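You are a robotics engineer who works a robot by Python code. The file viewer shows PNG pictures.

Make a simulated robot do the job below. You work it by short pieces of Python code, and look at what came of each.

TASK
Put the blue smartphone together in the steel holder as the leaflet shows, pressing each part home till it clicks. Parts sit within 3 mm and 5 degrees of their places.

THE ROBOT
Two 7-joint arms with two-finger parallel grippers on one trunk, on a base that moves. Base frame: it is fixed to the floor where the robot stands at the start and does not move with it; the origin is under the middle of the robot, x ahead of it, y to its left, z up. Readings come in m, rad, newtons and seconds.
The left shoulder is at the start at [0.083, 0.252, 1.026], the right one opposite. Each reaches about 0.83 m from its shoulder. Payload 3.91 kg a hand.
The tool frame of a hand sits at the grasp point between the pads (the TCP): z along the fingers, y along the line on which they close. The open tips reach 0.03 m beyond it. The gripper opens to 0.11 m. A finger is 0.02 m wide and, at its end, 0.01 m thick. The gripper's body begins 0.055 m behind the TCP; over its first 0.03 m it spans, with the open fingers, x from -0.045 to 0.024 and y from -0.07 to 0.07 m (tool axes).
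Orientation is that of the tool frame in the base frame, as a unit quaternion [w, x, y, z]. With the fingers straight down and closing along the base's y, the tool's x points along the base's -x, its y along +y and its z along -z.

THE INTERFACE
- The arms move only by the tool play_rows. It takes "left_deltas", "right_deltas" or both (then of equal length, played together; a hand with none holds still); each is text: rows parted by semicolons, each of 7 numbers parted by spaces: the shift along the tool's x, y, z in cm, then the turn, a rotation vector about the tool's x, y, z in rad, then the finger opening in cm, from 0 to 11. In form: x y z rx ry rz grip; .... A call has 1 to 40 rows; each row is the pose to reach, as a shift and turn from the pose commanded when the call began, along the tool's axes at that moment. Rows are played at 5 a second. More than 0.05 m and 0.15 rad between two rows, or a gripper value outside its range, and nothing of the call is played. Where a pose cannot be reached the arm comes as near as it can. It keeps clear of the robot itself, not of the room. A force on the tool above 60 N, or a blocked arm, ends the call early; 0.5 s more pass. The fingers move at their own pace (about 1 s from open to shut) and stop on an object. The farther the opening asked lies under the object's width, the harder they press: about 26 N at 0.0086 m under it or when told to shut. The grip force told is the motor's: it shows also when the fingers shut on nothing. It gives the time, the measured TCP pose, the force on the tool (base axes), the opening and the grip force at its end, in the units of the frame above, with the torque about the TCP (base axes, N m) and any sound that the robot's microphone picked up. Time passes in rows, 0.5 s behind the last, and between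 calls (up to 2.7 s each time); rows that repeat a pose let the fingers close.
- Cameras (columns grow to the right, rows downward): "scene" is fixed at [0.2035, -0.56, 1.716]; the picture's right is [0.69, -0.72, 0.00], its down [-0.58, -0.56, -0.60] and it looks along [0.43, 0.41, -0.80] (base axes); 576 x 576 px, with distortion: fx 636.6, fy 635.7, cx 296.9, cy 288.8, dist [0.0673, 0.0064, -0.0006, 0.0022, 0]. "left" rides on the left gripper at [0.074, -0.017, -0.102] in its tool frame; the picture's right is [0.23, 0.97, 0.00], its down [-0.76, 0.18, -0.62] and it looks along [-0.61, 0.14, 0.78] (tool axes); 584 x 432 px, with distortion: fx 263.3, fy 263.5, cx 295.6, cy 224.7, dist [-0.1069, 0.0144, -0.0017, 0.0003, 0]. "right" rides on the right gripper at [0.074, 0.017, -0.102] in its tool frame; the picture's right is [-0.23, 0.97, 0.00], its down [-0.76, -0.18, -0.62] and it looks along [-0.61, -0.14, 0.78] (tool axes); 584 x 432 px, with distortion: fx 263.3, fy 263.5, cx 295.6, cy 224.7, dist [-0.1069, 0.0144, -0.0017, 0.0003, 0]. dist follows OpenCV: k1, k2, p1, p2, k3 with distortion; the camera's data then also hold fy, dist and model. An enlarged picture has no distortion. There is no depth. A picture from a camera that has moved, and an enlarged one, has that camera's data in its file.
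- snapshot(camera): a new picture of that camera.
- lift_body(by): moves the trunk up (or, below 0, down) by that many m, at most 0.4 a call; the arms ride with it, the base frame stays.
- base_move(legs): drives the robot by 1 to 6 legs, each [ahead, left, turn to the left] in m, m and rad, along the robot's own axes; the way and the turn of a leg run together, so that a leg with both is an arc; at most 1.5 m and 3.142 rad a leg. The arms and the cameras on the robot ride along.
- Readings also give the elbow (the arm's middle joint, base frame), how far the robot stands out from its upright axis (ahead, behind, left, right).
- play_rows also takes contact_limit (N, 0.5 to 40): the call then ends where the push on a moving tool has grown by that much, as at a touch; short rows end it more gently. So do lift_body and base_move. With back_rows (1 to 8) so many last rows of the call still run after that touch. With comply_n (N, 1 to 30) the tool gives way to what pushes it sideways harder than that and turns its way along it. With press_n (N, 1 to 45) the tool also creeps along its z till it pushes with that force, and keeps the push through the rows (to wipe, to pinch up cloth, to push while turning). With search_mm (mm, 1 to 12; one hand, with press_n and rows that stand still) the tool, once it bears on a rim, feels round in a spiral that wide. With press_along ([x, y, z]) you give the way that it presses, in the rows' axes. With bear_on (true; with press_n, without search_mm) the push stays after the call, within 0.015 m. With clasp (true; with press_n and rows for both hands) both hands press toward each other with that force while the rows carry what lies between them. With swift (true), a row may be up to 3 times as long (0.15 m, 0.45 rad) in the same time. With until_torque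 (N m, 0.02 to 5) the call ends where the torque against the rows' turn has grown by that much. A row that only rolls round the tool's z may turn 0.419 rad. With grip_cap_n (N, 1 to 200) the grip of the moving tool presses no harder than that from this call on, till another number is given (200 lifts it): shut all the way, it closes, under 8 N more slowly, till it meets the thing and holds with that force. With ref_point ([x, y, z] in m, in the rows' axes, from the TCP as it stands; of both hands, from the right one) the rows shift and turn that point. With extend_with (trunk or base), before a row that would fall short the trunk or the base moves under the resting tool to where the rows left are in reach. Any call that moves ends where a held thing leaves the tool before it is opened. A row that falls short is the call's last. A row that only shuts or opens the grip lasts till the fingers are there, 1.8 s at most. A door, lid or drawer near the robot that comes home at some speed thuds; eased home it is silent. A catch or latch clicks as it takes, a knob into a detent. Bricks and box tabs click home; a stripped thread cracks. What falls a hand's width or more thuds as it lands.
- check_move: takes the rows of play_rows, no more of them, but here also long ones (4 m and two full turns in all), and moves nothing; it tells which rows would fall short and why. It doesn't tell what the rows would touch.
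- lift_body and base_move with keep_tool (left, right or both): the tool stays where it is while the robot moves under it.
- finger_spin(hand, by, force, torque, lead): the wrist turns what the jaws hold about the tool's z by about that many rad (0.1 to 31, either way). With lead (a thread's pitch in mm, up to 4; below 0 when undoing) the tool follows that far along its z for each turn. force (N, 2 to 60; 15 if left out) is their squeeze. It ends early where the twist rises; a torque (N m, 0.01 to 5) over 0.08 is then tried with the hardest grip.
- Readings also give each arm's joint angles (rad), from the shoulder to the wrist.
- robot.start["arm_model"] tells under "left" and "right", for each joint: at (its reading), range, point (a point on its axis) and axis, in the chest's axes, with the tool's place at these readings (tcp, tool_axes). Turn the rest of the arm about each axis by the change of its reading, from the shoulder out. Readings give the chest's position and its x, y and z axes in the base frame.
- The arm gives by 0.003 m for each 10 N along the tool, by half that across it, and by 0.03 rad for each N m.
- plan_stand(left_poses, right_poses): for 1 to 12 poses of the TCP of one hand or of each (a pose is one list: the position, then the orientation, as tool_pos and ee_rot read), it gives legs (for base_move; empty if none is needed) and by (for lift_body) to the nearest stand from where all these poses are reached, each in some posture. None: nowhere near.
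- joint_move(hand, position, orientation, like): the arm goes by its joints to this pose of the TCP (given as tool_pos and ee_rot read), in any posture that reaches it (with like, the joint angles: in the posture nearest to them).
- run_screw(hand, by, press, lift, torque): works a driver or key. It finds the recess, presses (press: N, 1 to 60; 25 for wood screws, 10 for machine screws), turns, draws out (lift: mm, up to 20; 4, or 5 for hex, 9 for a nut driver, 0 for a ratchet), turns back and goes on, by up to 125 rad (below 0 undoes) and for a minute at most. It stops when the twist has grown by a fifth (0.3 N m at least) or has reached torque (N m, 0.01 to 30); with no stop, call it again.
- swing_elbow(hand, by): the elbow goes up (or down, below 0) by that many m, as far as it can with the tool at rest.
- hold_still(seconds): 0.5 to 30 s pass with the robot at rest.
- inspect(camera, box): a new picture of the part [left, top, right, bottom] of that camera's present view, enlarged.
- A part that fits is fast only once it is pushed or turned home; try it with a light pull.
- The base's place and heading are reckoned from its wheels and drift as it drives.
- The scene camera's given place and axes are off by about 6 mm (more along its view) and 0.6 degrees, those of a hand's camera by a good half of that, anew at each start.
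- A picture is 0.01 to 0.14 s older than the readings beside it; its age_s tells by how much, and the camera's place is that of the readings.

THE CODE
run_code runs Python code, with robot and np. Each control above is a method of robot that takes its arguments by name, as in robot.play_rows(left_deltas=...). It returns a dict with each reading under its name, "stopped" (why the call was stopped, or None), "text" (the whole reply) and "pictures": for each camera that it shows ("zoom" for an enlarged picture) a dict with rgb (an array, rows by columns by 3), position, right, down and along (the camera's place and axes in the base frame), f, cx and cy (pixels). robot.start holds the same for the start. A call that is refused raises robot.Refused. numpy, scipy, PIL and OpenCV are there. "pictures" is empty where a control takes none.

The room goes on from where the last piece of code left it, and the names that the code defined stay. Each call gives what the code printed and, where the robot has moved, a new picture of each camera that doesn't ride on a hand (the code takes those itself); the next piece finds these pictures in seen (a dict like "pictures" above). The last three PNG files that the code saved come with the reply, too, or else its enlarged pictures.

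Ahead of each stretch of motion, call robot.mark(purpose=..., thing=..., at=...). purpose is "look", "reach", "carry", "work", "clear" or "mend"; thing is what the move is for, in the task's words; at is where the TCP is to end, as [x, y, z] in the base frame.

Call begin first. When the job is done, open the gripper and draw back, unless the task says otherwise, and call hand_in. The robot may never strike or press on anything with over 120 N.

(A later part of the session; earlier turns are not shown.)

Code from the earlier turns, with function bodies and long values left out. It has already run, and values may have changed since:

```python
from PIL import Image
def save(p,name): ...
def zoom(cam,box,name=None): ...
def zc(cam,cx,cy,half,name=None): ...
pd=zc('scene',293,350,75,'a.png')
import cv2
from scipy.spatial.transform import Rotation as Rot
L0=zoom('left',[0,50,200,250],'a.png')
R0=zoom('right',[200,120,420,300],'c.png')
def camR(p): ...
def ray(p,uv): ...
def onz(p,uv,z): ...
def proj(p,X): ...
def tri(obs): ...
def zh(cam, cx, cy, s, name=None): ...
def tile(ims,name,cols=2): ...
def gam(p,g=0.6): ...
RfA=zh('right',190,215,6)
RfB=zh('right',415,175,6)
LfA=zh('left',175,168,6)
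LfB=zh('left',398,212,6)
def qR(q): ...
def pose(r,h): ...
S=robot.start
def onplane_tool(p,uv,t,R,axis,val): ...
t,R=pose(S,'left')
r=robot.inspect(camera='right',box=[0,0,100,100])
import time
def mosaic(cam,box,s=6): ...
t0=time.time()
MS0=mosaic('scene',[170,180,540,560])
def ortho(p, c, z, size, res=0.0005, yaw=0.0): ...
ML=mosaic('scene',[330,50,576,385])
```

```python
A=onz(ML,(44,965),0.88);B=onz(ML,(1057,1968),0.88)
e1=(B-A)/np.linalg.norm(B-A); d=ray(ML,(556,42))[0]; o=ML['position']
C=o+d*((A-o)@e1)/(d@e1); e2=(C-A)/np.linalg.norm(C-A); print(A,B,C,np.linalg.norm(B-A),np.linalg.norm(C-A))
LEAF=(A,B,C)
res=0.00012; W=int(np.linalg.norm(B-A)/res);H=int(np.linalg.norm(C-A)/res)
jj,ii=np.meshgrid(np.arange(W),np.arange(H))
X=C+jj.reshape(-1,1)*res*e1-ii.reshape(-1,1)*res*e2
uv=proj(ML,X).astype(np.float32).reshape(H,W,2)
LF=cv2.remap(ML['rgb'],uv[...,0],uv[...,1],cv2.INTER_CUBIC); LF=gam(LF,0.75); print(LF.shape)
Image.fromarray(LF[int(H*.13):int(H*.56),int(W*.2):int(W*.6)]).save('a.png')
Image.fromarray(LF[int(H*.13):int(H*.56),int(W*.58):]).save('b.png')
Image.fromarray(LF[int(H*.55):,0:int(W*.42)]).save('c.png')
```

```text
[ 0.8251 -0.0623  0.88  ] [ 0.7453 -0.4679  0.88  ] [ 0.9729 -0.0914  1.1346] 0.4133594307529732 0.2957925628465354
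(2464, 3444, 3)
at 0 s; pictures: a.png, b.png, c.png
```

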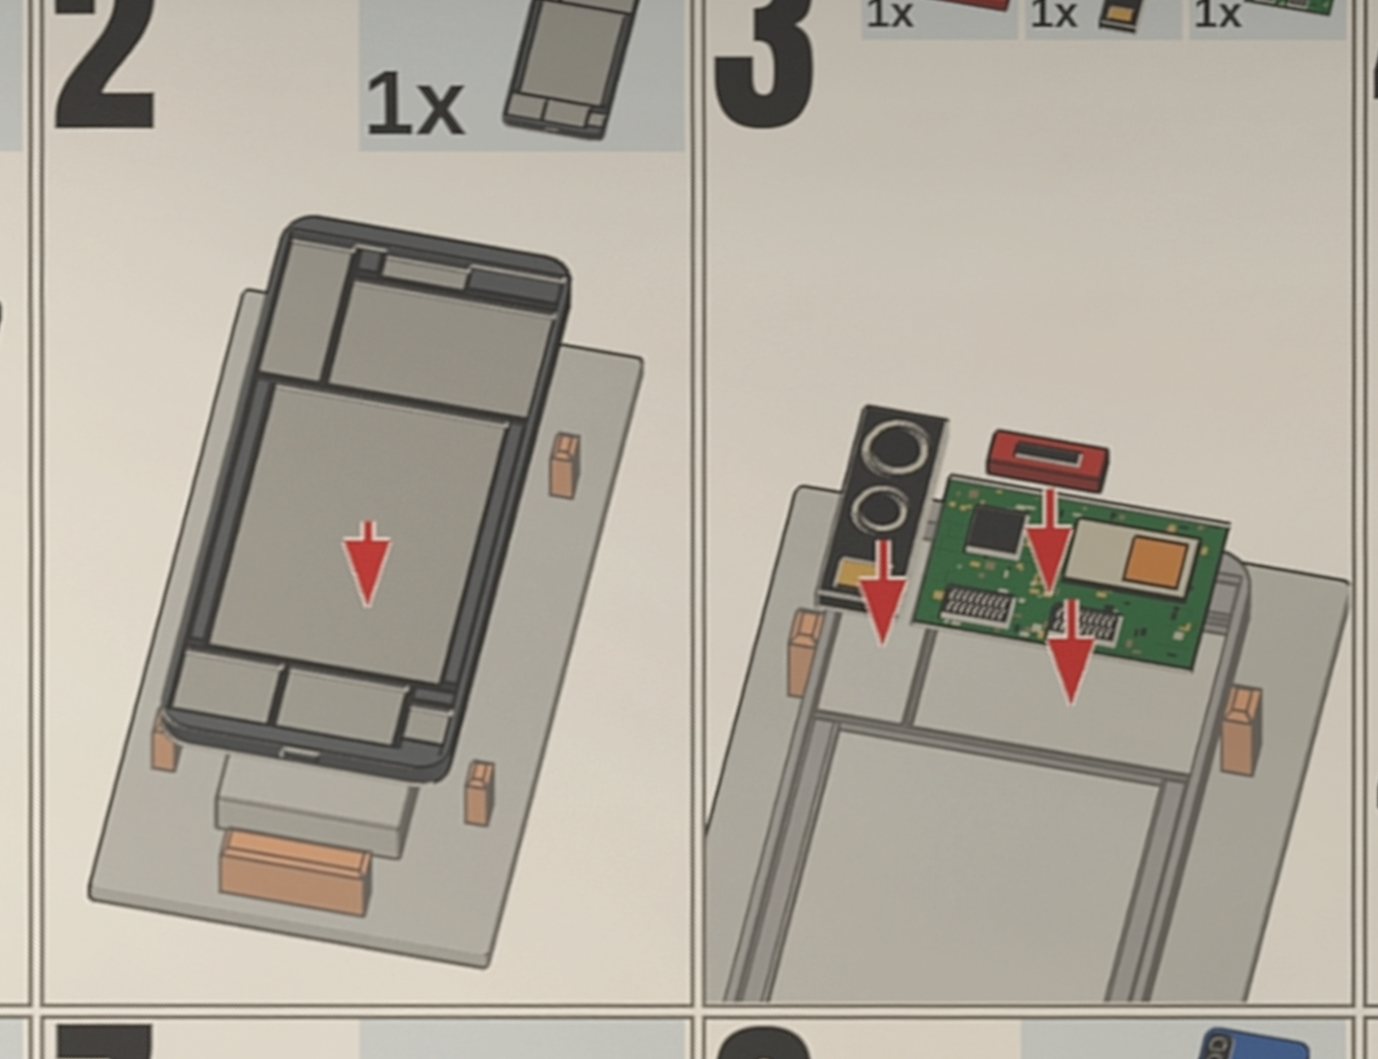

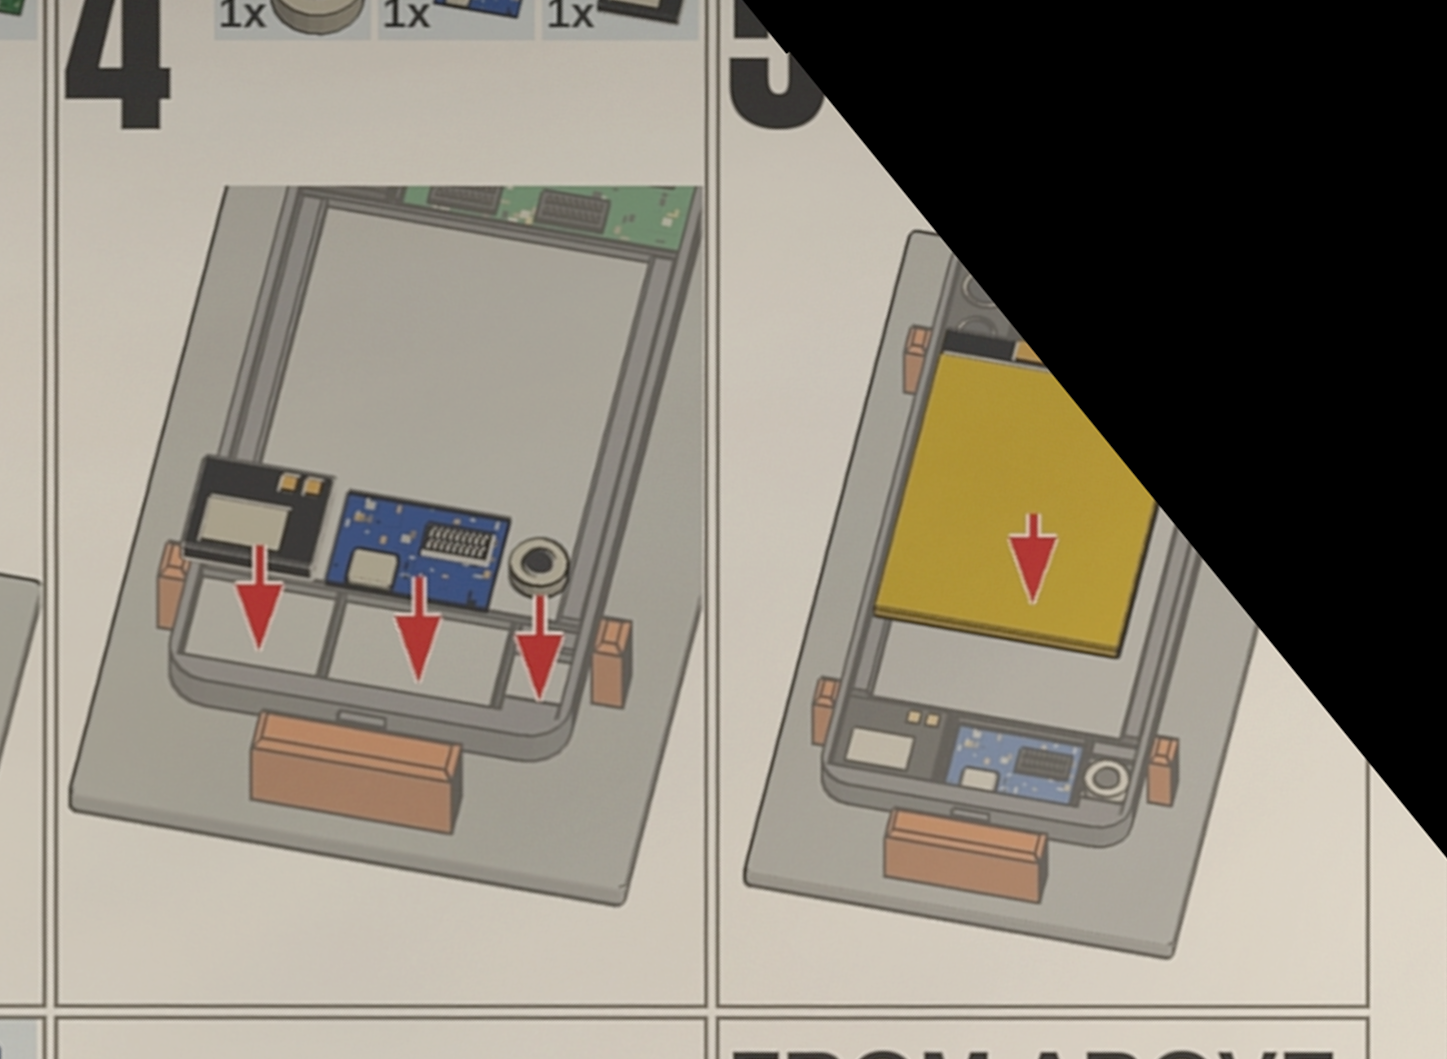

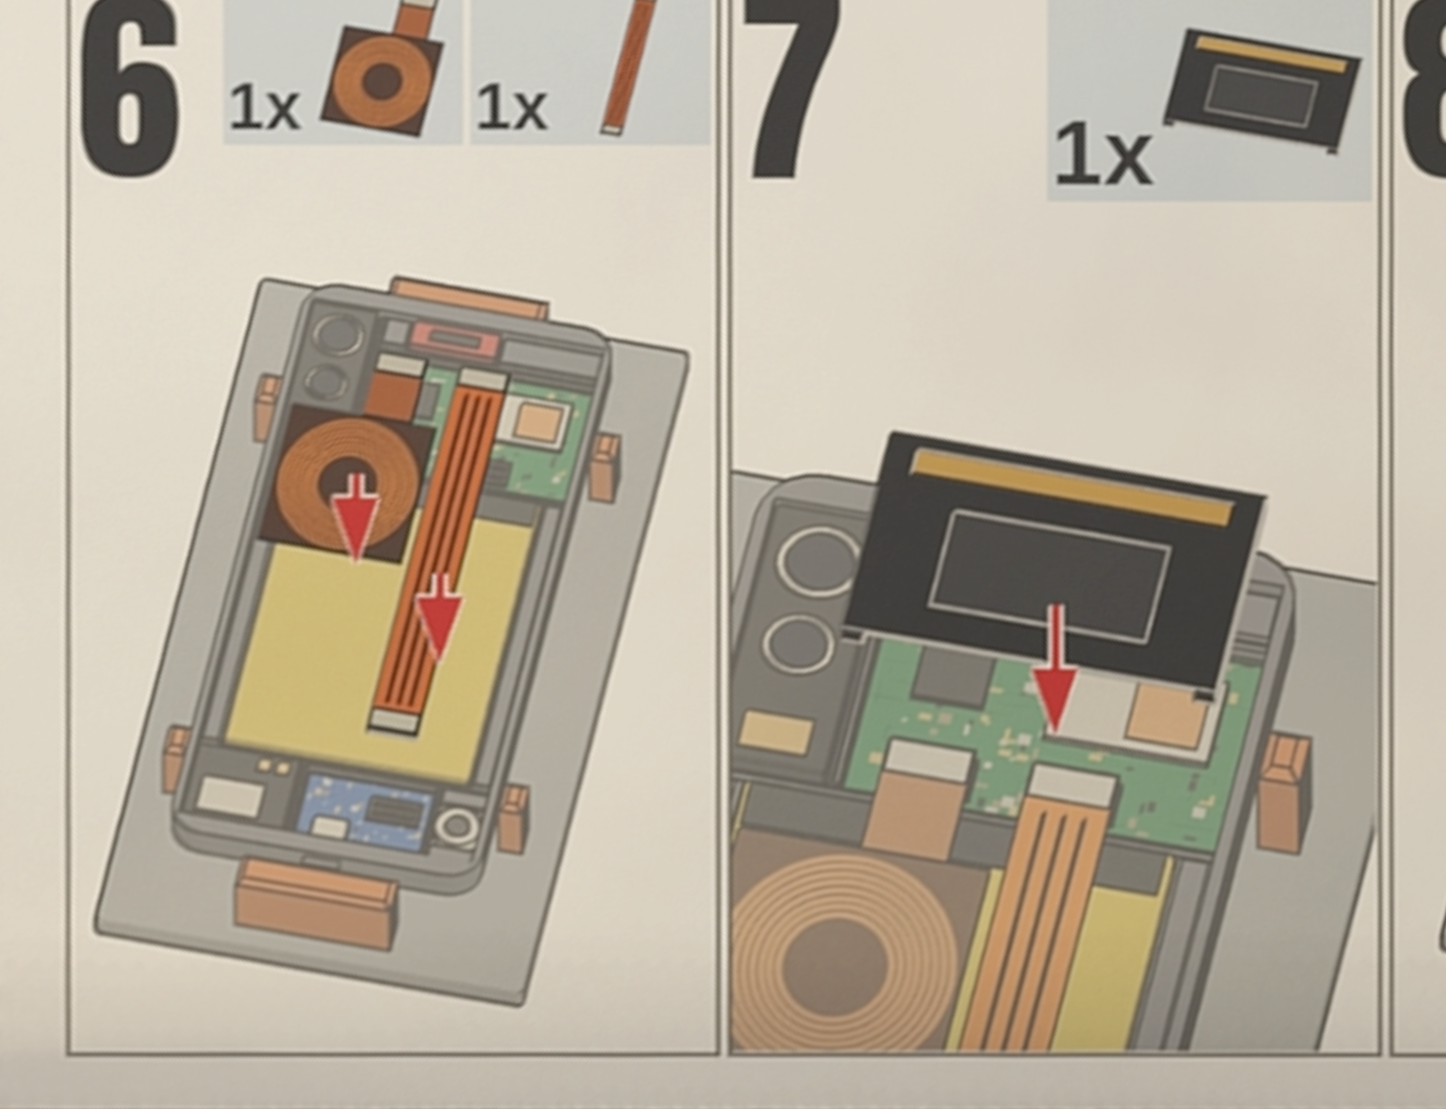

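```python
from scipy.optimize import least_squares
from scipy.ndimage import map_coordinates, gaussian_filter1d
def Rz(a): return np.array([[np.cos(a),-np.sin(a),0],[np.sin(a),np.cos(a),0],[0,0,1.]])
def setcam(p,pos,R):
    q=dict(p); q['position']=np.array(pos,float); q['right'],q['down'],q['along']=R[:,0].copy(),R[:,1].copy(),R[:,2].copy(); return q
def o2w(j,i,c,size,res,yaw):
    W,H=round(size[0]/res),round(size[1]/res); u=(H/2-i)*res; v=(W/2-j)*res
    return np.array([c[0]+u*np.cos(yaw)-v*np.sin(yaw),c[1]+u*np.sin(yaw)+v*np.cos(yaw)])
a=o2w(148,114,(0.62,-0.22),(0.66,0.40),0.0005,np.radians(-11.8)); b=o2w(1179,103,(0.62,-0.22),(0.66,0.40),0.0005,np.radians(-11.8)); c=o2w(1183,690,(0.62,-0.22),(0.66,0.40),0.0005,np.radians(-11.8)); d=o2w(149,310,(0.62,-0.22),(0.66,0.40),0.0005,np.radians(-11.8))
def pnp(p,X,uv):
    R0=camR(p);p0=p['position']
    mk=lambda x:setcam(p,p0+x[:3],Rot.from_rotvec(x[3:]).as_matrix()@R0)
    s=least_squares(lambda x:(proj(mk(x),X)-uv).ravel(),np.zeros(6)); return mk(s.x),s.fun
yawS=np.arctan2(*(a-b)[::-1])-np.pi/2
def toG(p,org,yaw): return setcam(p,Rz(yaw).T@(p['position']-org),Rz(yaw).T@camR(p))
g=toG(MS0,np.r_[a,0.88],yawS)
g,res=pnp(g,[[0,0,0],[0,-.52,0],[-.30,-.52,0],[-.1,0,0]],proj(MS0,[np.r_[k,0.88] for k in (a,b,c,d)])); print(res,g['position'],np.degrees(yawS),a)
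GS=[0.02,0.02]
def gridobs(p,w=0.003,minc=1.5):
    img=np.asarray(p['rgb']).astype(np.float32); gray=img.mean(2); H,W=gray.shape
    offs=np.linspace(-w-0.001,w+0.001,int((2*w+0.002)/0.0001)+1); obs=[]
    al=np.linspace(-0.003,0.003,21)
    for ax,n,m in ((0,16,26),(1,27,15)):
        for i in range(n):
            for j in np.arange(m*2)/2+0.25:
                c=np.zeros(3); c[ax]=-i*GS[ax]; c[1-ax]=-j*GS[1-ax]
                if (c-p['position'])@p['along']<0.03: continue
                uv=proj(p,c)
                if not(20<uv[0]<W-20 and 20<uv[1]<H-20): continue
                X=np.zeros((len(offs),len(al),3))+c; X[...,ax]+=offs[:,None]; X[...,1-ax]+=al[None]
                uv=proj(p,X.reshape(-1,3))
                if uv.min()<1 or uv[:,0].max()>W-2 or uv[:,1].max()>H-2: continue
                col=img[uv[:,1].astype(int),uv[:,0].astype(int)]
                rb=col[:,2]/(col[:,0]+1); rg=col[:,1]/(col[:,0]+1)
                if col[:,0].min()<70 or rb.max()>0.93 or rb.min()<0.55 or rg.min()<0.8 or rg.max()>1.08: continue
                v=map_coordinates(gray,[uv[:,1],uv[:,0]],order=1).reshape(len(offs),len(al)).mean(1)
                r=gaussian_filter1d(v,2.5)-gaussian_filter1d(v,7)
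                k=10+np.argmax(r[10:-10])
                if k in(10,len(offs)-11) or r[k]<minc*0.5: continue
                dk=0.5*(r[k-1]-r[k+1])/(r[k-1]-2*r[k]+r[k+1])
                c2=c.copy(); c2[ax]+=offs[k]+dk*(offs[1]-offs[0])
                obs.append([ax,i,*proj(p,c2),r[k]])
    return np.array(obs)
def gridres(p,obs,gs=None):
    gs=np.array(GS if gs is None else gs); X=onz(p,obs[:,2:4],0); ax=obs[:,0].astype(int)
    return (X[np.arange(len(X)),ax]+obs[:,1]*gs[ax])*1000
def gridfit(p,ws=(0.004,0.002,0.001),asp=False,verbose=True):
    for w in ws:
        obs=gridobs(p,w); R0=camR(p);p0=p['position']
        mk=lambda x:setcam(p,p0+x[:3],Rot.from_rotvec(x[3:6]).as_matrix()@R0)
        s=least_squares(lambda x:gridres(mk(x),obs,[GS[0]*(1+x[6]),GS[1]] if asp else None),np.zeros(7 if asp else 6),loss='cauchy',f_scale=w*100)
        p=mk(s.x)
        cov=np.linalg.inv(s.jac.T@s.jac)*(1.48*np.median(abs(s.fun)))**2
        if verbose: print(len(obs),'med %.3f'%np.median(abs(s.fun)),'inl',(abs(s.fun)<0.2).mean().round(2),s.x*1000,'sd',np.sqrt(np.diag(cov))*1000)
    p['gobs']=obs
    return p
GS0=gridfit(g); _=gridfit(GS0,(0.002,),asp=True)
print(GS0['position'],camR(GS0),_['position'],camR(_))
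```

```text
[ 0.9391  1.8238 -0.5962 -1.1214  0.11    0.996  -0.3287 -1.7781] [-0.5202 -0.6708  0.8336] -11.188720017717515 [0.8123 0.0013]
784 med 0.160 inl 0.61 [ 4.1709  2.0054  8.6699 -4.0922  7.6877 -1.4114] sd [0.317  0.2264 0.3274 0.2632 0.3926 0.1291]
813 med 0.156 inl 0.63 [-0.1227  0.1016  0.0569 -0.1311 -0.0885 -0.0995] sd [0.3891 0.2786 0.4078 0.3249 0.4879 0.1528]
849 med 0.148 inl 0.64 [ 0.3545  0.047   0.7393 -0.2609  0.65   -0.031 ] sd [0.4926 0.3435 0.5077 0.3945 0.6207 0.1866]
811 med 0.095 inl 0.95 [ 13.3807  -7.2436  -3.6867   8.7151  10.0305   4.4242 -10.0584] sd [0.4181 0.2447 0.1987 0.2881 0.356  0.1468 0.2919]
[-0.5158 -0.6687  0.8431] [[ 0.8167 -0.4502  0.361 ]
 [-0.5767 -0.6605  0.4809]
 [ 0.0219 -0.6009 -0.799 ]] [-0.5024 -0.6759  0.8394] [[ 0.8194 -0.4533  0.3509]
 [-0.5732 -0.6572  0.4894]
 [ 0.0087 -0.6021 -0.7983]]
at 0 s; pictures: none, as the robot has not moved
```

```python
GS[0]=0.02*(1-0.01006); GS0=_
MR0=mosaic('right',[195,145,525,280],4); ML0=mosaic('left',[0,40,315,265],4)
# first guess of mat in base from the two hand cameras
X1=tri([(L0,(223,117)),(R0,(351,142))]);X2=tri([(L0,(245,341)),(R0,(335,329))]);print(X1,X2)
gpd=setcam(pd,GS0['position'],camR(GS0))
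g1=onz(gpd,(167,500),0.004);g2=onz(gpd,(561,258),0.004);print(g1,g2)
yaw0=np.radians(-11.3)
out=[]
GV={}
for nm,M,Z,uv in (('R0',MR0,R0,(351,142)),('L0',ML0,L0,(223,117))):
    org=onz(Z,uv,X1[0][2])-Rz(yaw0)@g1; print(org)
    GV[nm]=toG(M,org,yaw0)
    out.append(ortho(GV[nm],(-0.15,-0.26),0,(0.6,0.34)))
out.append(ortho(GS0,(-0.15,-0.26),0,(0.6,0.34)))
tile(out,'a.png',1)
```

```text
(array([ 0.4784, -0.2396,  0.8808]), array([0.2, 0.2])) (array([ 0.6624, -0.2788,  0.8813]), array([0.2, 0.2]))
[-0.2979 -0.3071  0.004 ] [-0.1089 -0.3075  0.004 ]
[0.8309 0.0032 0.8768]
[0.8305 0.0033 0.8768]
at 0 s; pictures: none, as the robot has not moved
```

View /workdir/runs/start0/a.png

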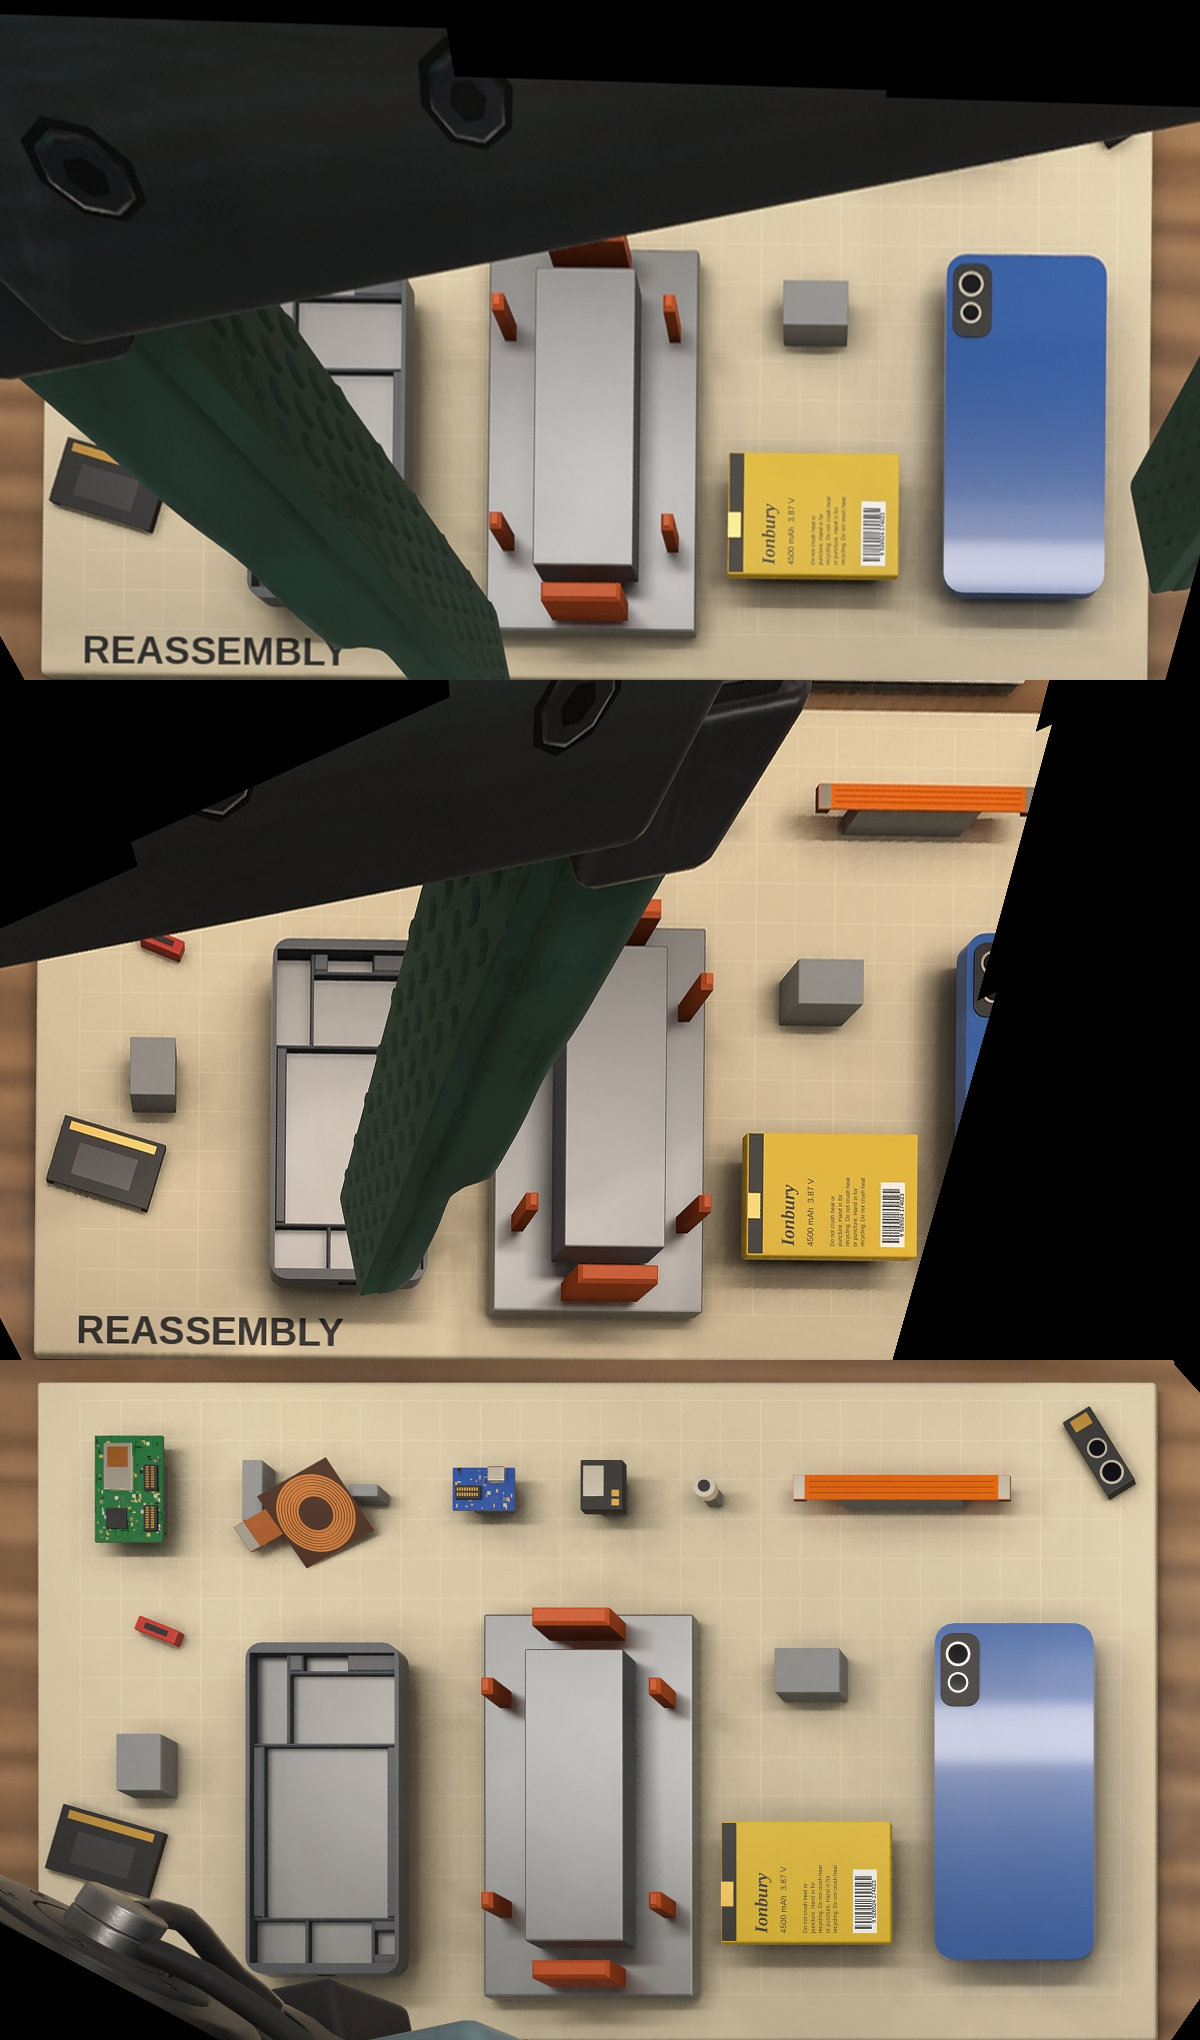

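```python
import os,glob
fs=sorted(os.listdir('.')); print(len(fs),fs[-12:],os.getcwd())
```

```text
10 ['.link', '.mark', '.new', '.shown', 'a.png', 'b.png', 'c.png', 'now.json', 'pics', 'printed.txt'] /workdir/runs/start0
at 0 s; pictures: none, as the robot has not moved
```

```python
def o2g(j,i): return np.r_[o2w(j,i,(-0.15,-0.26),(0.6,0.34),0.0005,0),0]
# seed with corners seen in both
def seed(p,pairs):
    X=[onz(GS0,proj(GS0,o2g(*s)),z) for h,s,z in pairs]; uv=np.array([proj(p,o2g(*h)) for h,s,z in pairs])
    R0_=camR(p);p0=p['position']
    mk=lambda x:setcam(p,p0+x[:3],Rot.from_rotvec(x[3:]).as_matrix()@R0_)
    s=least_squares(lambda x:np.r_[(proj(mk(x),X)-uv).ravel(),x[3:5]/0.006],np.zeros(6)); print(s.fun); return mk(s.x)
pr=seed(GV['R0'],[((699,252),(693,1615-1360),.004),((694,630),(693,1995-1360),.004),((490,252),(485,1615-1360),.004),((67,437),(63,1805-1360),.004),((729,453),(722,1823-1360),.012)])
pl=seed(GV['L0'],[((705,929-680),(693,1615-1360),.004),((702,1310-680),(693,1995-1360),.004),((494,1308-680),(485,1995-1360),.004),((65,1116-680),(63,1805-1360),.004),((166,1145-680),(168,1833-1360),.004)])
GV['R0']=gridfit(pr,(0.003,0.002,0.001)); GV['L0']=gridfit(pl,(0.003,0.002,0.001))
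for nm,M in (('R0',MR0),('L0',ML0)):
    Rg=camR(M)@camR(GV[nm]).T
    print(nm,np.degrees(Rot.from_matrix(Rg).as_euler('xyz')),GV[nm]['position'],M['position'])
Rg=camR(MS0)@camR(GS0).T;print(np.degrees(Rot.from_matrix(Rg).as_euler('xyz')))
print(np.linalg.norm(GV['R0']['position']-GV['L0']['position']),np.linalg.norm(MR0['position']-ML0['position']))
```

```text
[ 1.3681 -0.2921 -0.0666 -0.7416 -0.2243  0.6706 -0.2417  0.1307 -0.6832  0.3603  0.2659 -0.8276]
[ 2.3322  2.7328 -2.2292 -1.8052  4.3944 -0.397   0.7148  1.0955 -5.538  -0.8254  0.1759 -1.0942]
336 med 0.088 inl 0.86 [ 0.9056 -0.1443  2.5848 -2.5158  2.4873  1.417 ] sd [0.0959 0.1269 0.1063 0.1998 0.254  0.1367]
359 med 0.084 inl 0.87 [ 0.0192 -0.0336  0.008   0.0301  0.0506  0.0542] sd [0.0965 0.1281 0.1084 0.2054 0.2581 0.1332]
382 med 0.076 inl 0.88 [-0.1071 -0.0312 -0.0337  0.0578 -0.188   0.0065] sd [0.1052 0.1554 0.1192 0.249  0.2845 0.1539]
249 med 0.097 inl 0.82 [ 0.3554  2.1839  5.9176 -6.7898  7.8662  2.248 ] sd [0.14   0.1213 0.201  0.2244 0.4858 0.1677]
472 med 0.100 inl 0.91 [-0.1608  0.0426  0.0072 -0.2572 -0.2452  0.2188] sd [0.0776 0.1006 0.0846 0.1901 0.1868 0.1254]
469 med 0.092 inl 0.91 [-0.0211 -0.0379  0.0851  0.1064  0.0749  0.0889] sd [0.0955 0.1334 0.1045 0.2613 0.2352 0.1622]
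R0 [  0.0462   0.1495 -11.865 ] [-0.5128 -0.3711  0.398 ] [ 0.2585 -0.2573  1.2715]
L0 [  0.3358  -0.0645 -11.7816] [-0.4722 -0.0714  0.3488] [0.3566 0.0263 1.2238]
[ -0.0116   0.6178 -11.1815]
0.3064712721187099 0.30385499831334023
at 0 s; pictures: none, as the robot has not moved
```

```python
def rescale(k):
    global GS
    GS=[GS[0]*k,GS[1]*k]
    for v in GV.values(): v['position']=v['position']*k
GV['S0']=GS0
rescale(0.9915)
def crop(p,X,half,k=3,g=0.7,pts=None,ticks=True):
    # crop round G point X (mm), with pixel ticks of the source picture
    c=proj(p,np.array(X)/1000.) if len(X)==3 else np.array(X)
    hx,hy=(half,half) if np.isscalar(half) else half
    x0,y0=int(c[0]-hx),int(c[1]-hy)
    M=np.array([[k,0,-k*x0],[0,k,-k*y0]],float)
    im=cv2.warpAffine(np.asarray(p['rgb']),M,(int(2*hx*k),int(2*hy*k)),flags=cv2.INTER_CUBIC)
    q={kk:p[kk] for kk in ['position','right','down','along']}
    q.update(rgb=gam(im,g),f=p['f']*k,cx=(p['cx']-x0)*k,cy=(p['cy']-y0)*k)
    return q
c1=crop(GV['S0'],(-145,-125,12),(190,150),3); c2=crop(GV['S0'],(-270,-125,12),(190,150),3); c3=crop(GV['S0'],(-50,-85,8),(210,200),3)
save(c1,'a.png');save(c2,'b.png');save(c3,'c.png')
```

```text
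at 0 s; pictures: a.png, b.png, c.png
```

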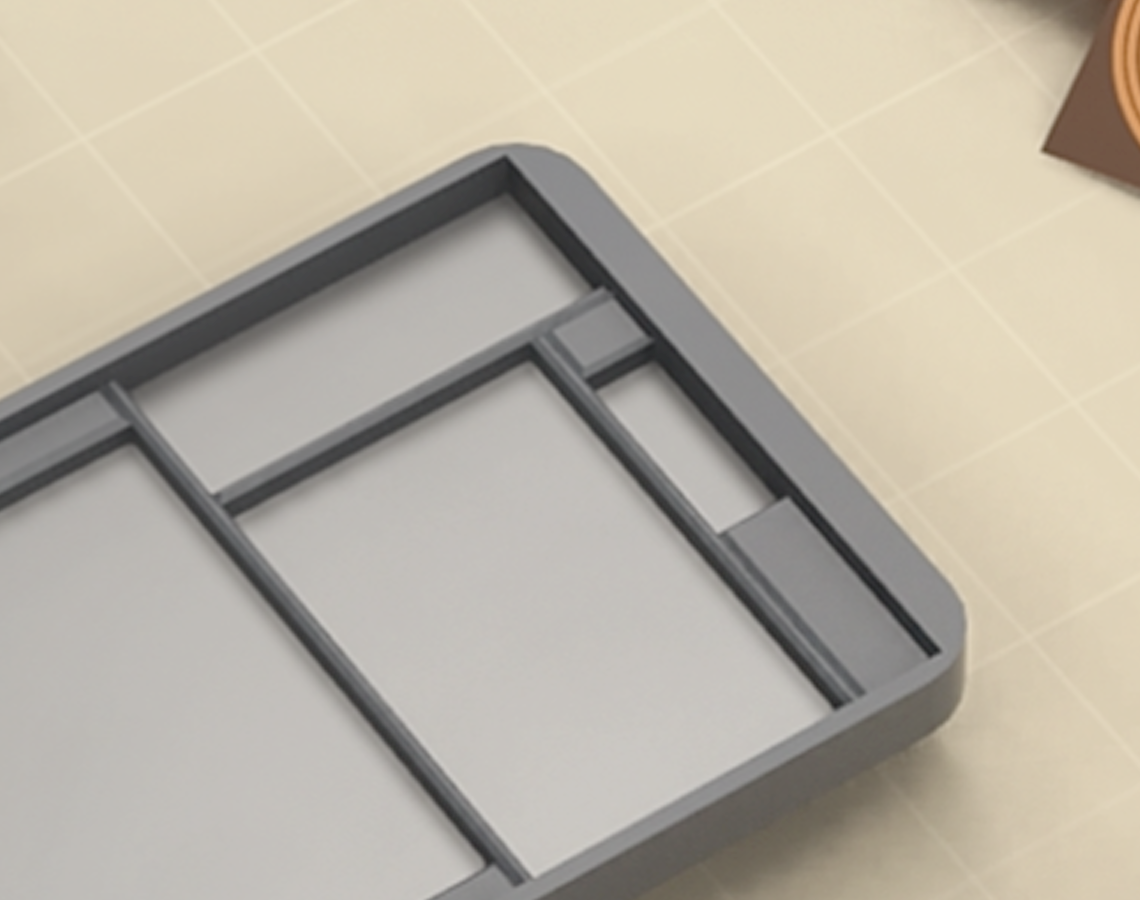

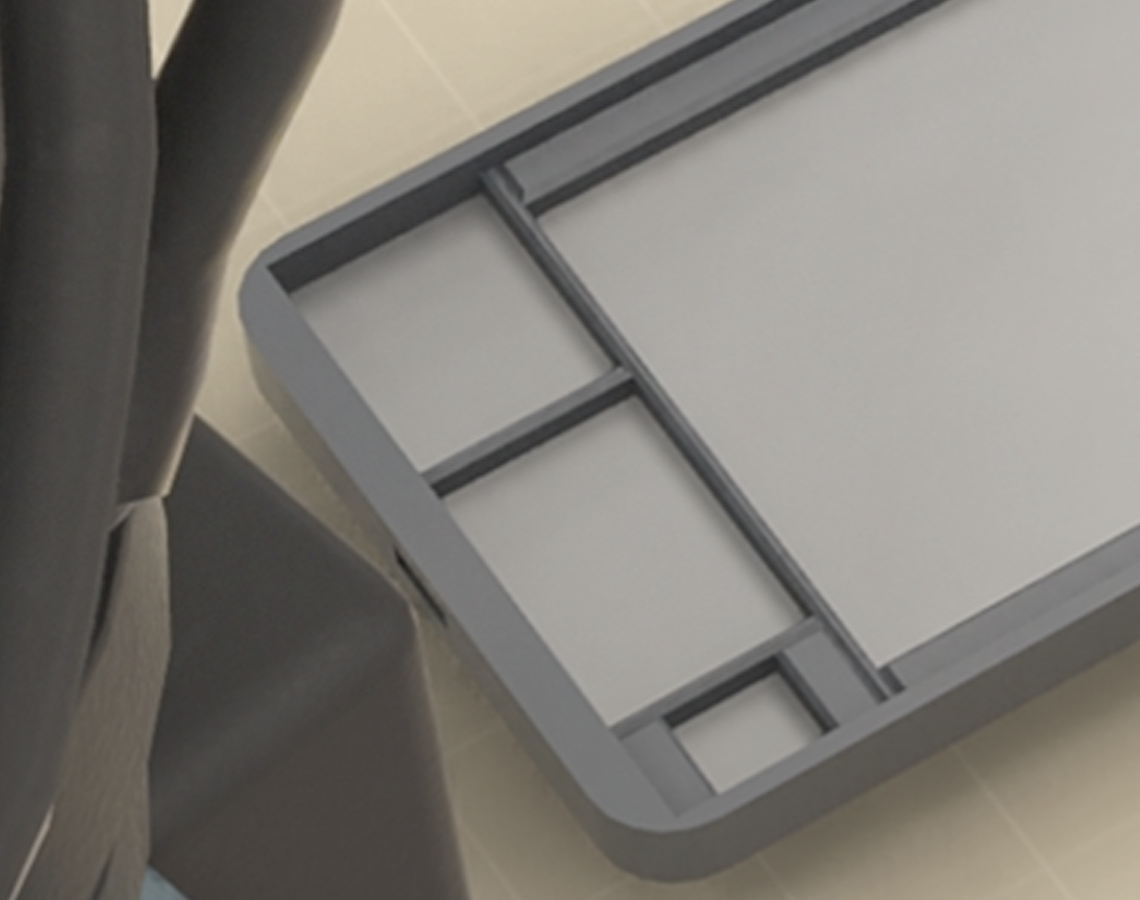

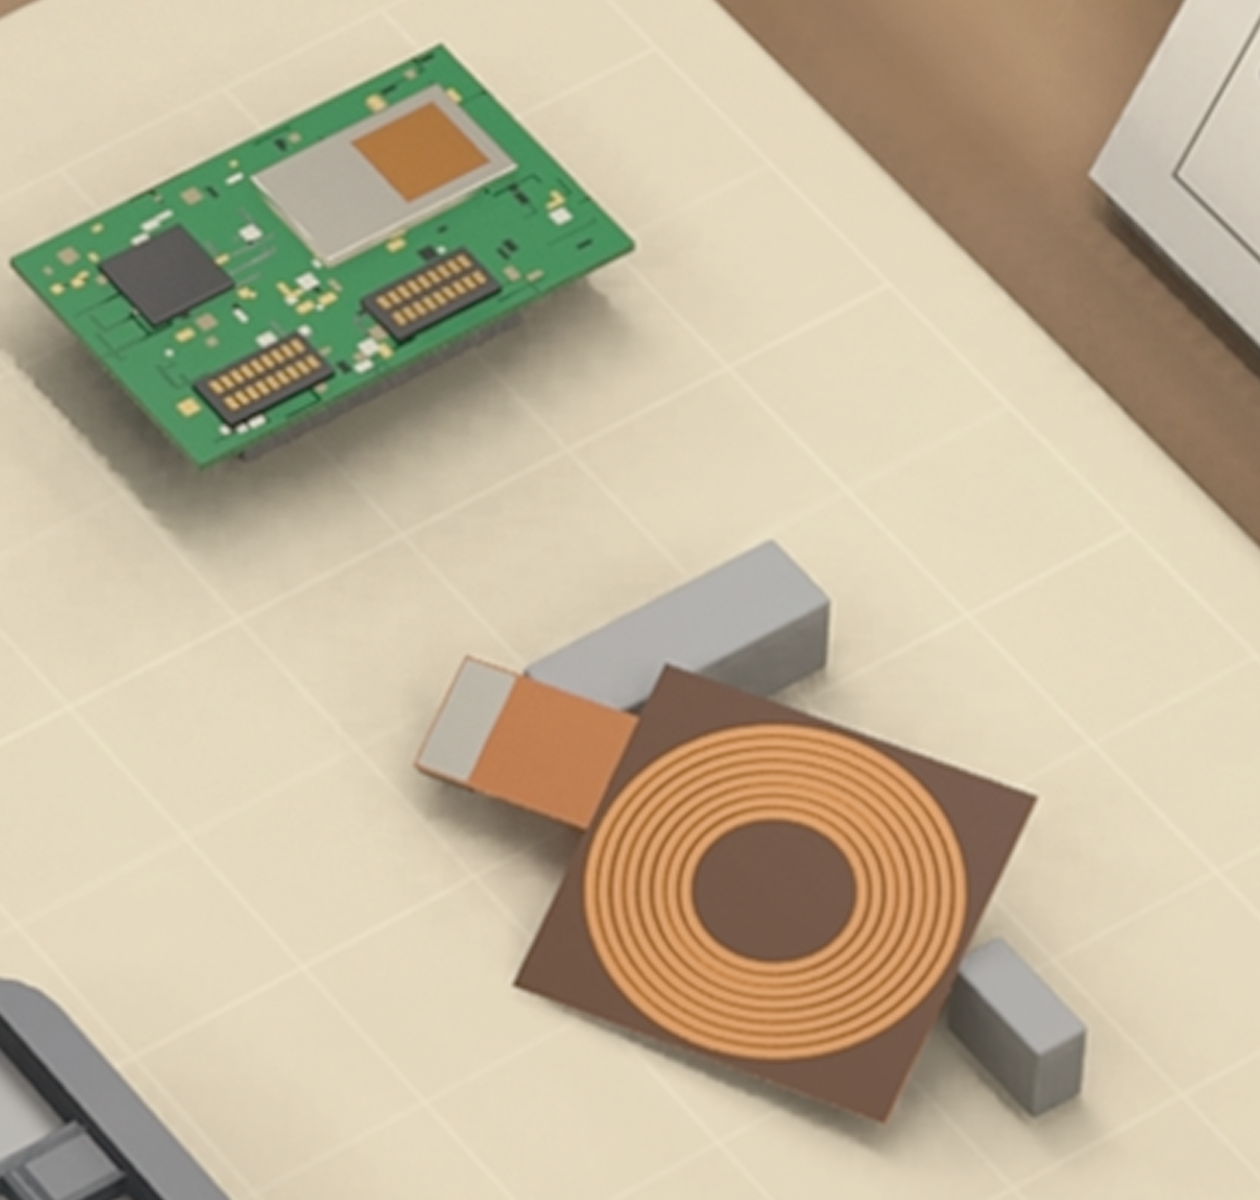

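```python
RD=np.diag([-1.,1,-1])
YAW=np.radians(-11.82)
ORG=np.mean([M['position']-Rz(YAW)@GV[n]['position'] for n,M in (('R0',MR0),('L0',ML0))],0); print(ORG)
def g2b(x): return ORG+Rz(YAW)@(np.array(x,float)/1000)
def b2g(x): return Rz(YAW).T@(np.array(x,float)-ORG)*1000
def quat(R): q=Rot.from_matrix(R).as_quat(); return [q[3],q[0],q[1],q[2]]
def P(x,y,z,psi): return [float(k) for k in list(g2b((x,y,z+30)))+quat(Rz(YAW+np.radians(psi))@RD)]
tasks=[(-205,-125,10,0),(-115,-40,0,-111),(-27,-505,0,-147),(-27,-505,60,-147),(-48,-30,60,0),(-48,-205,60,-180),(-243,-365,10,0),(-55,-120,5,30),(-48,-415,10,-90),(-225,-15,0,-15),(-200,-470,10,0),(-270,-255,20,0)]
ps=[P(*t) for t in tasks]
for kw in ({'left_poses':ps},{'right_poses':ps},{'left_poses':[ps[i] for i in (0,1,4,7,9,11)]+[P(-130,-255,60,-90)],'right_poses':[ps[i] for i in (2,3,5,6,8,10,11)]}):
    try: print(robot.plan_stand(**kw)['text'])
    except Exception as e: print(e)
print(b2g([0,0,0]),b2g([.083,.252,1.026]))
```

```text
[ 0.8304 -0.0008  0.8775]
legs: [[0.075, -0.375, 0.0], [0.0, 0.0, -0.524]]
by: 0.0
legs: [[0.075, -0.075, 0.0], [0.0, 0.0, 0.524]]
by: 0.0
legs: [[0.15, -0.15, 0.0]]
by: 0.0
[-813.0066 -169.3063 -877.4526] [-783.3856   94.3518  148.5474]
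at 0 s; pictures: scene
```

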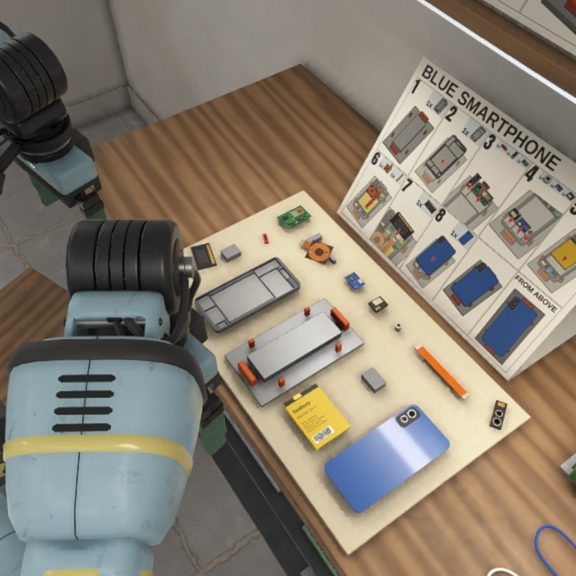

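```python
Ra=zoom('right',[80,20,380,240]); Rb=zoom('right',[290,0,584,220]); La=zoom('left',[0,0,260,190]); Lb=zoom('left',[240,20,500,220])
tile([gam(Ra),gam(Rb),gam(La),gam(Lb)],'a.png')
Rc=zoom('right',[0,130,280,340]); Sc=zoom('scene',[150,300,426,576]); Sd=zoom('scene',[376,376,576,576]); Se=zoom('scene',[376,0,576,200])
tile([gam(Rc),gam(Sc),Sd,Se],'b.png')
```

```text
at 0 s; pictures: a.png, b.png
```

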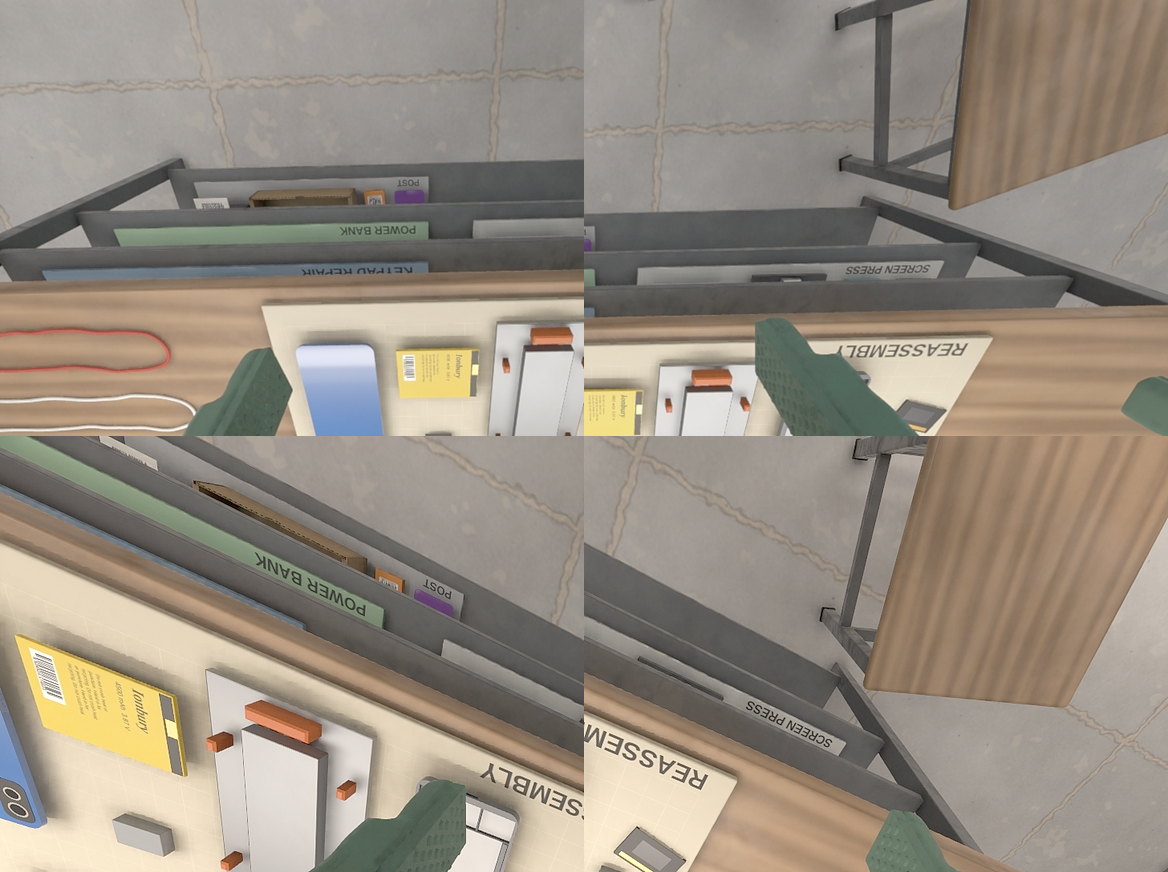

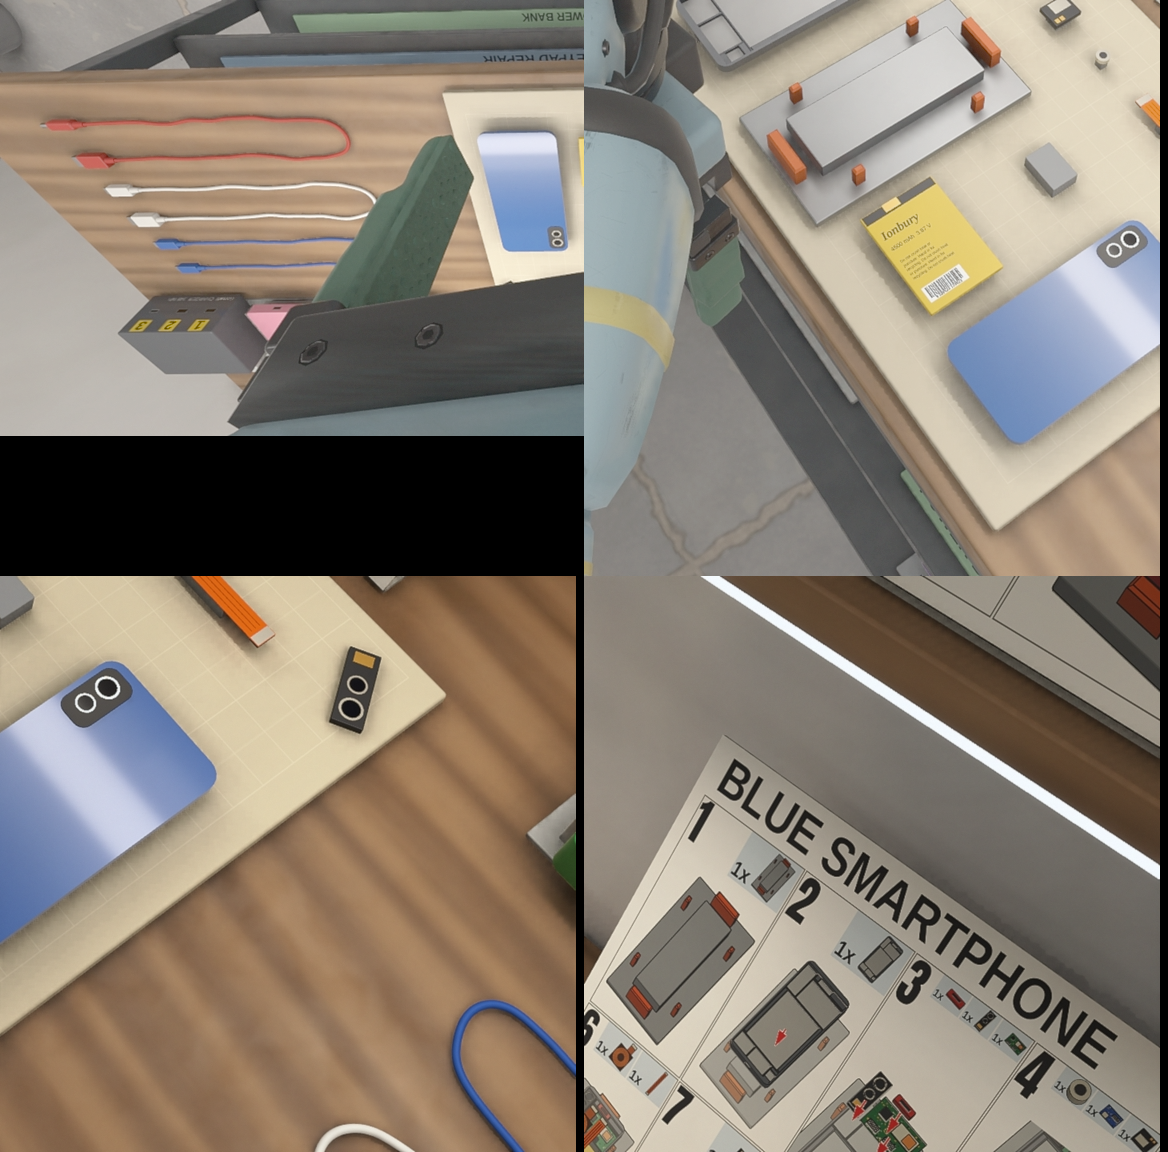

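```python
def like(p,v): return setcam(p,v['position'],camR(v))
print('bottom shelf',tri([(like(Rb,GV['R0']),(877-584,207)),(like(Lb,GV['L0']),(842-584,679-436))]))
print('mid shelf',tri([(like(Rb,GV['R0']),(979-584,244)),(like(Lb,GV['L0']),(883-584,741-436))]))
print('top shelf',tri([(like(Rb,GV['R0']),(1073-584,277)),(like(Lb,GV['L0']),(921-584,799-436))]))
print('side table',tri([(like(Rb,GV['R0']),(953-584,209)),(like(Lb,GV['L0']),(866-584,689-436))]))
print('foot',onz(like(Ra,GV['R0']),(180,160),-0.877),'edge',onz(like(Ra,GV['R0']),(100,290),-0.003),'bin',onz(like(Rc,GV['R0']),(20,40),-0.877))
for z in (0.3,0.35,0.4,0.45,0.5): print(z,onz(like(Se,GV['S0']),(930-584,725-576),z))
AM=S['arm_model']
def fk(h,q):
    m=AM[h]; R=np.eye(3); t=np.zeros(3); pts=[];axs=[]
    for i in range(7):
        a=np.array(m['axis'][i]);a=a/np.linalg.norm(a);p=np.array(m['point'][i])
        pts.append(R@p+t); axs.append(R@a)
        Ri=Rot.from_rotvec(a*(q[i]-m['at'][i])).as_matrix()
        t=R@(p-Ri@p)+t; R=R@Ri
    return R@np.array(m['tcp'])+t, R@np.array(m['tool_axes']).T, np.array(pts),np.array(axs)
CH=np.array(S['chest axes']).T; CP=np.array(S['chest position'])
t,R,pts,_=fk('left',S['left_joint angles']); print(CP+CH@t,CH@R,pts@CH.T+CP)
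t,R,pts,_=fk('right',S['right_joint angles']); print(CP+CH@t,CH@R,pts@CH.T+CP)
```

```text
bottom shelf (array([-0.2837,  0.3389, -0.8214]), array([0.2, 0.2]))
mid shelf (array([-0.2933,  0.3152, -0.427 ]), array([0.2, 0.2]))
top shelf (array([-0.2958,  0.3103, -0.2311]), array([1.1, 1.1]))
side table (array([-0.3494,  0.2428, -0.4299]), array([0.5, 0.5]))
foot [-0.2953 -0.9997 -0.877 ] edge [-0.3354 -0.6808 -0.003 ] bin [-0.0798 -2.0474 -0.877 ]
0.3 [ 0.2142 -0.157   0.3   ]
0.35 [ 0.1473 -0.2052  0.35  ]
0.4 [ 0.0804 -0.2534  0.4   ]
0.45 [ 0.0135 -0.3016  0.45  ]
0.5 [-0.0534 -0.3498  0.5   ]
[0.4301 0.043  1.1228] [[-1.0001 -0.0017  0.0008]
 [-0.0017  1.      0.0021]
 [-0.0008  0.0021 -1.0001]] [[0.0827 0.1815 1.0264]
 [0.0827 0.2515 1.0264]
 [0.1706 0.2777 1.0658]
 [0.3781 0.3115 1.1707]
 [0.4127 0.231  1.2242]
 [0.43   0.0425 1.3128]
 [0.4301 0.0427 1.2578]]
[ 0.3343 -0.2742  1.1704] [[-1.     -0.0005  0.002 ]
 [-0.0005  1.     -0.0003]
 [-0.002  -0.0004 -1.    ]] [[ 0.0827 -0.1825  1.0264]
 [ 0.0827 -0.2525  1.0264]
 [ 0.0835 -0.3216  1.0985]
 [ 0.1081 -0.4686  1.28  ]
 [ 0.1857 -0.4164  1.3227]
 [ 0.3339 -0.2741  1.3603]
 [ 0.334  -0.2742  1.3053]]
at 0 s; pictures: none, as the robot has not moved
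```

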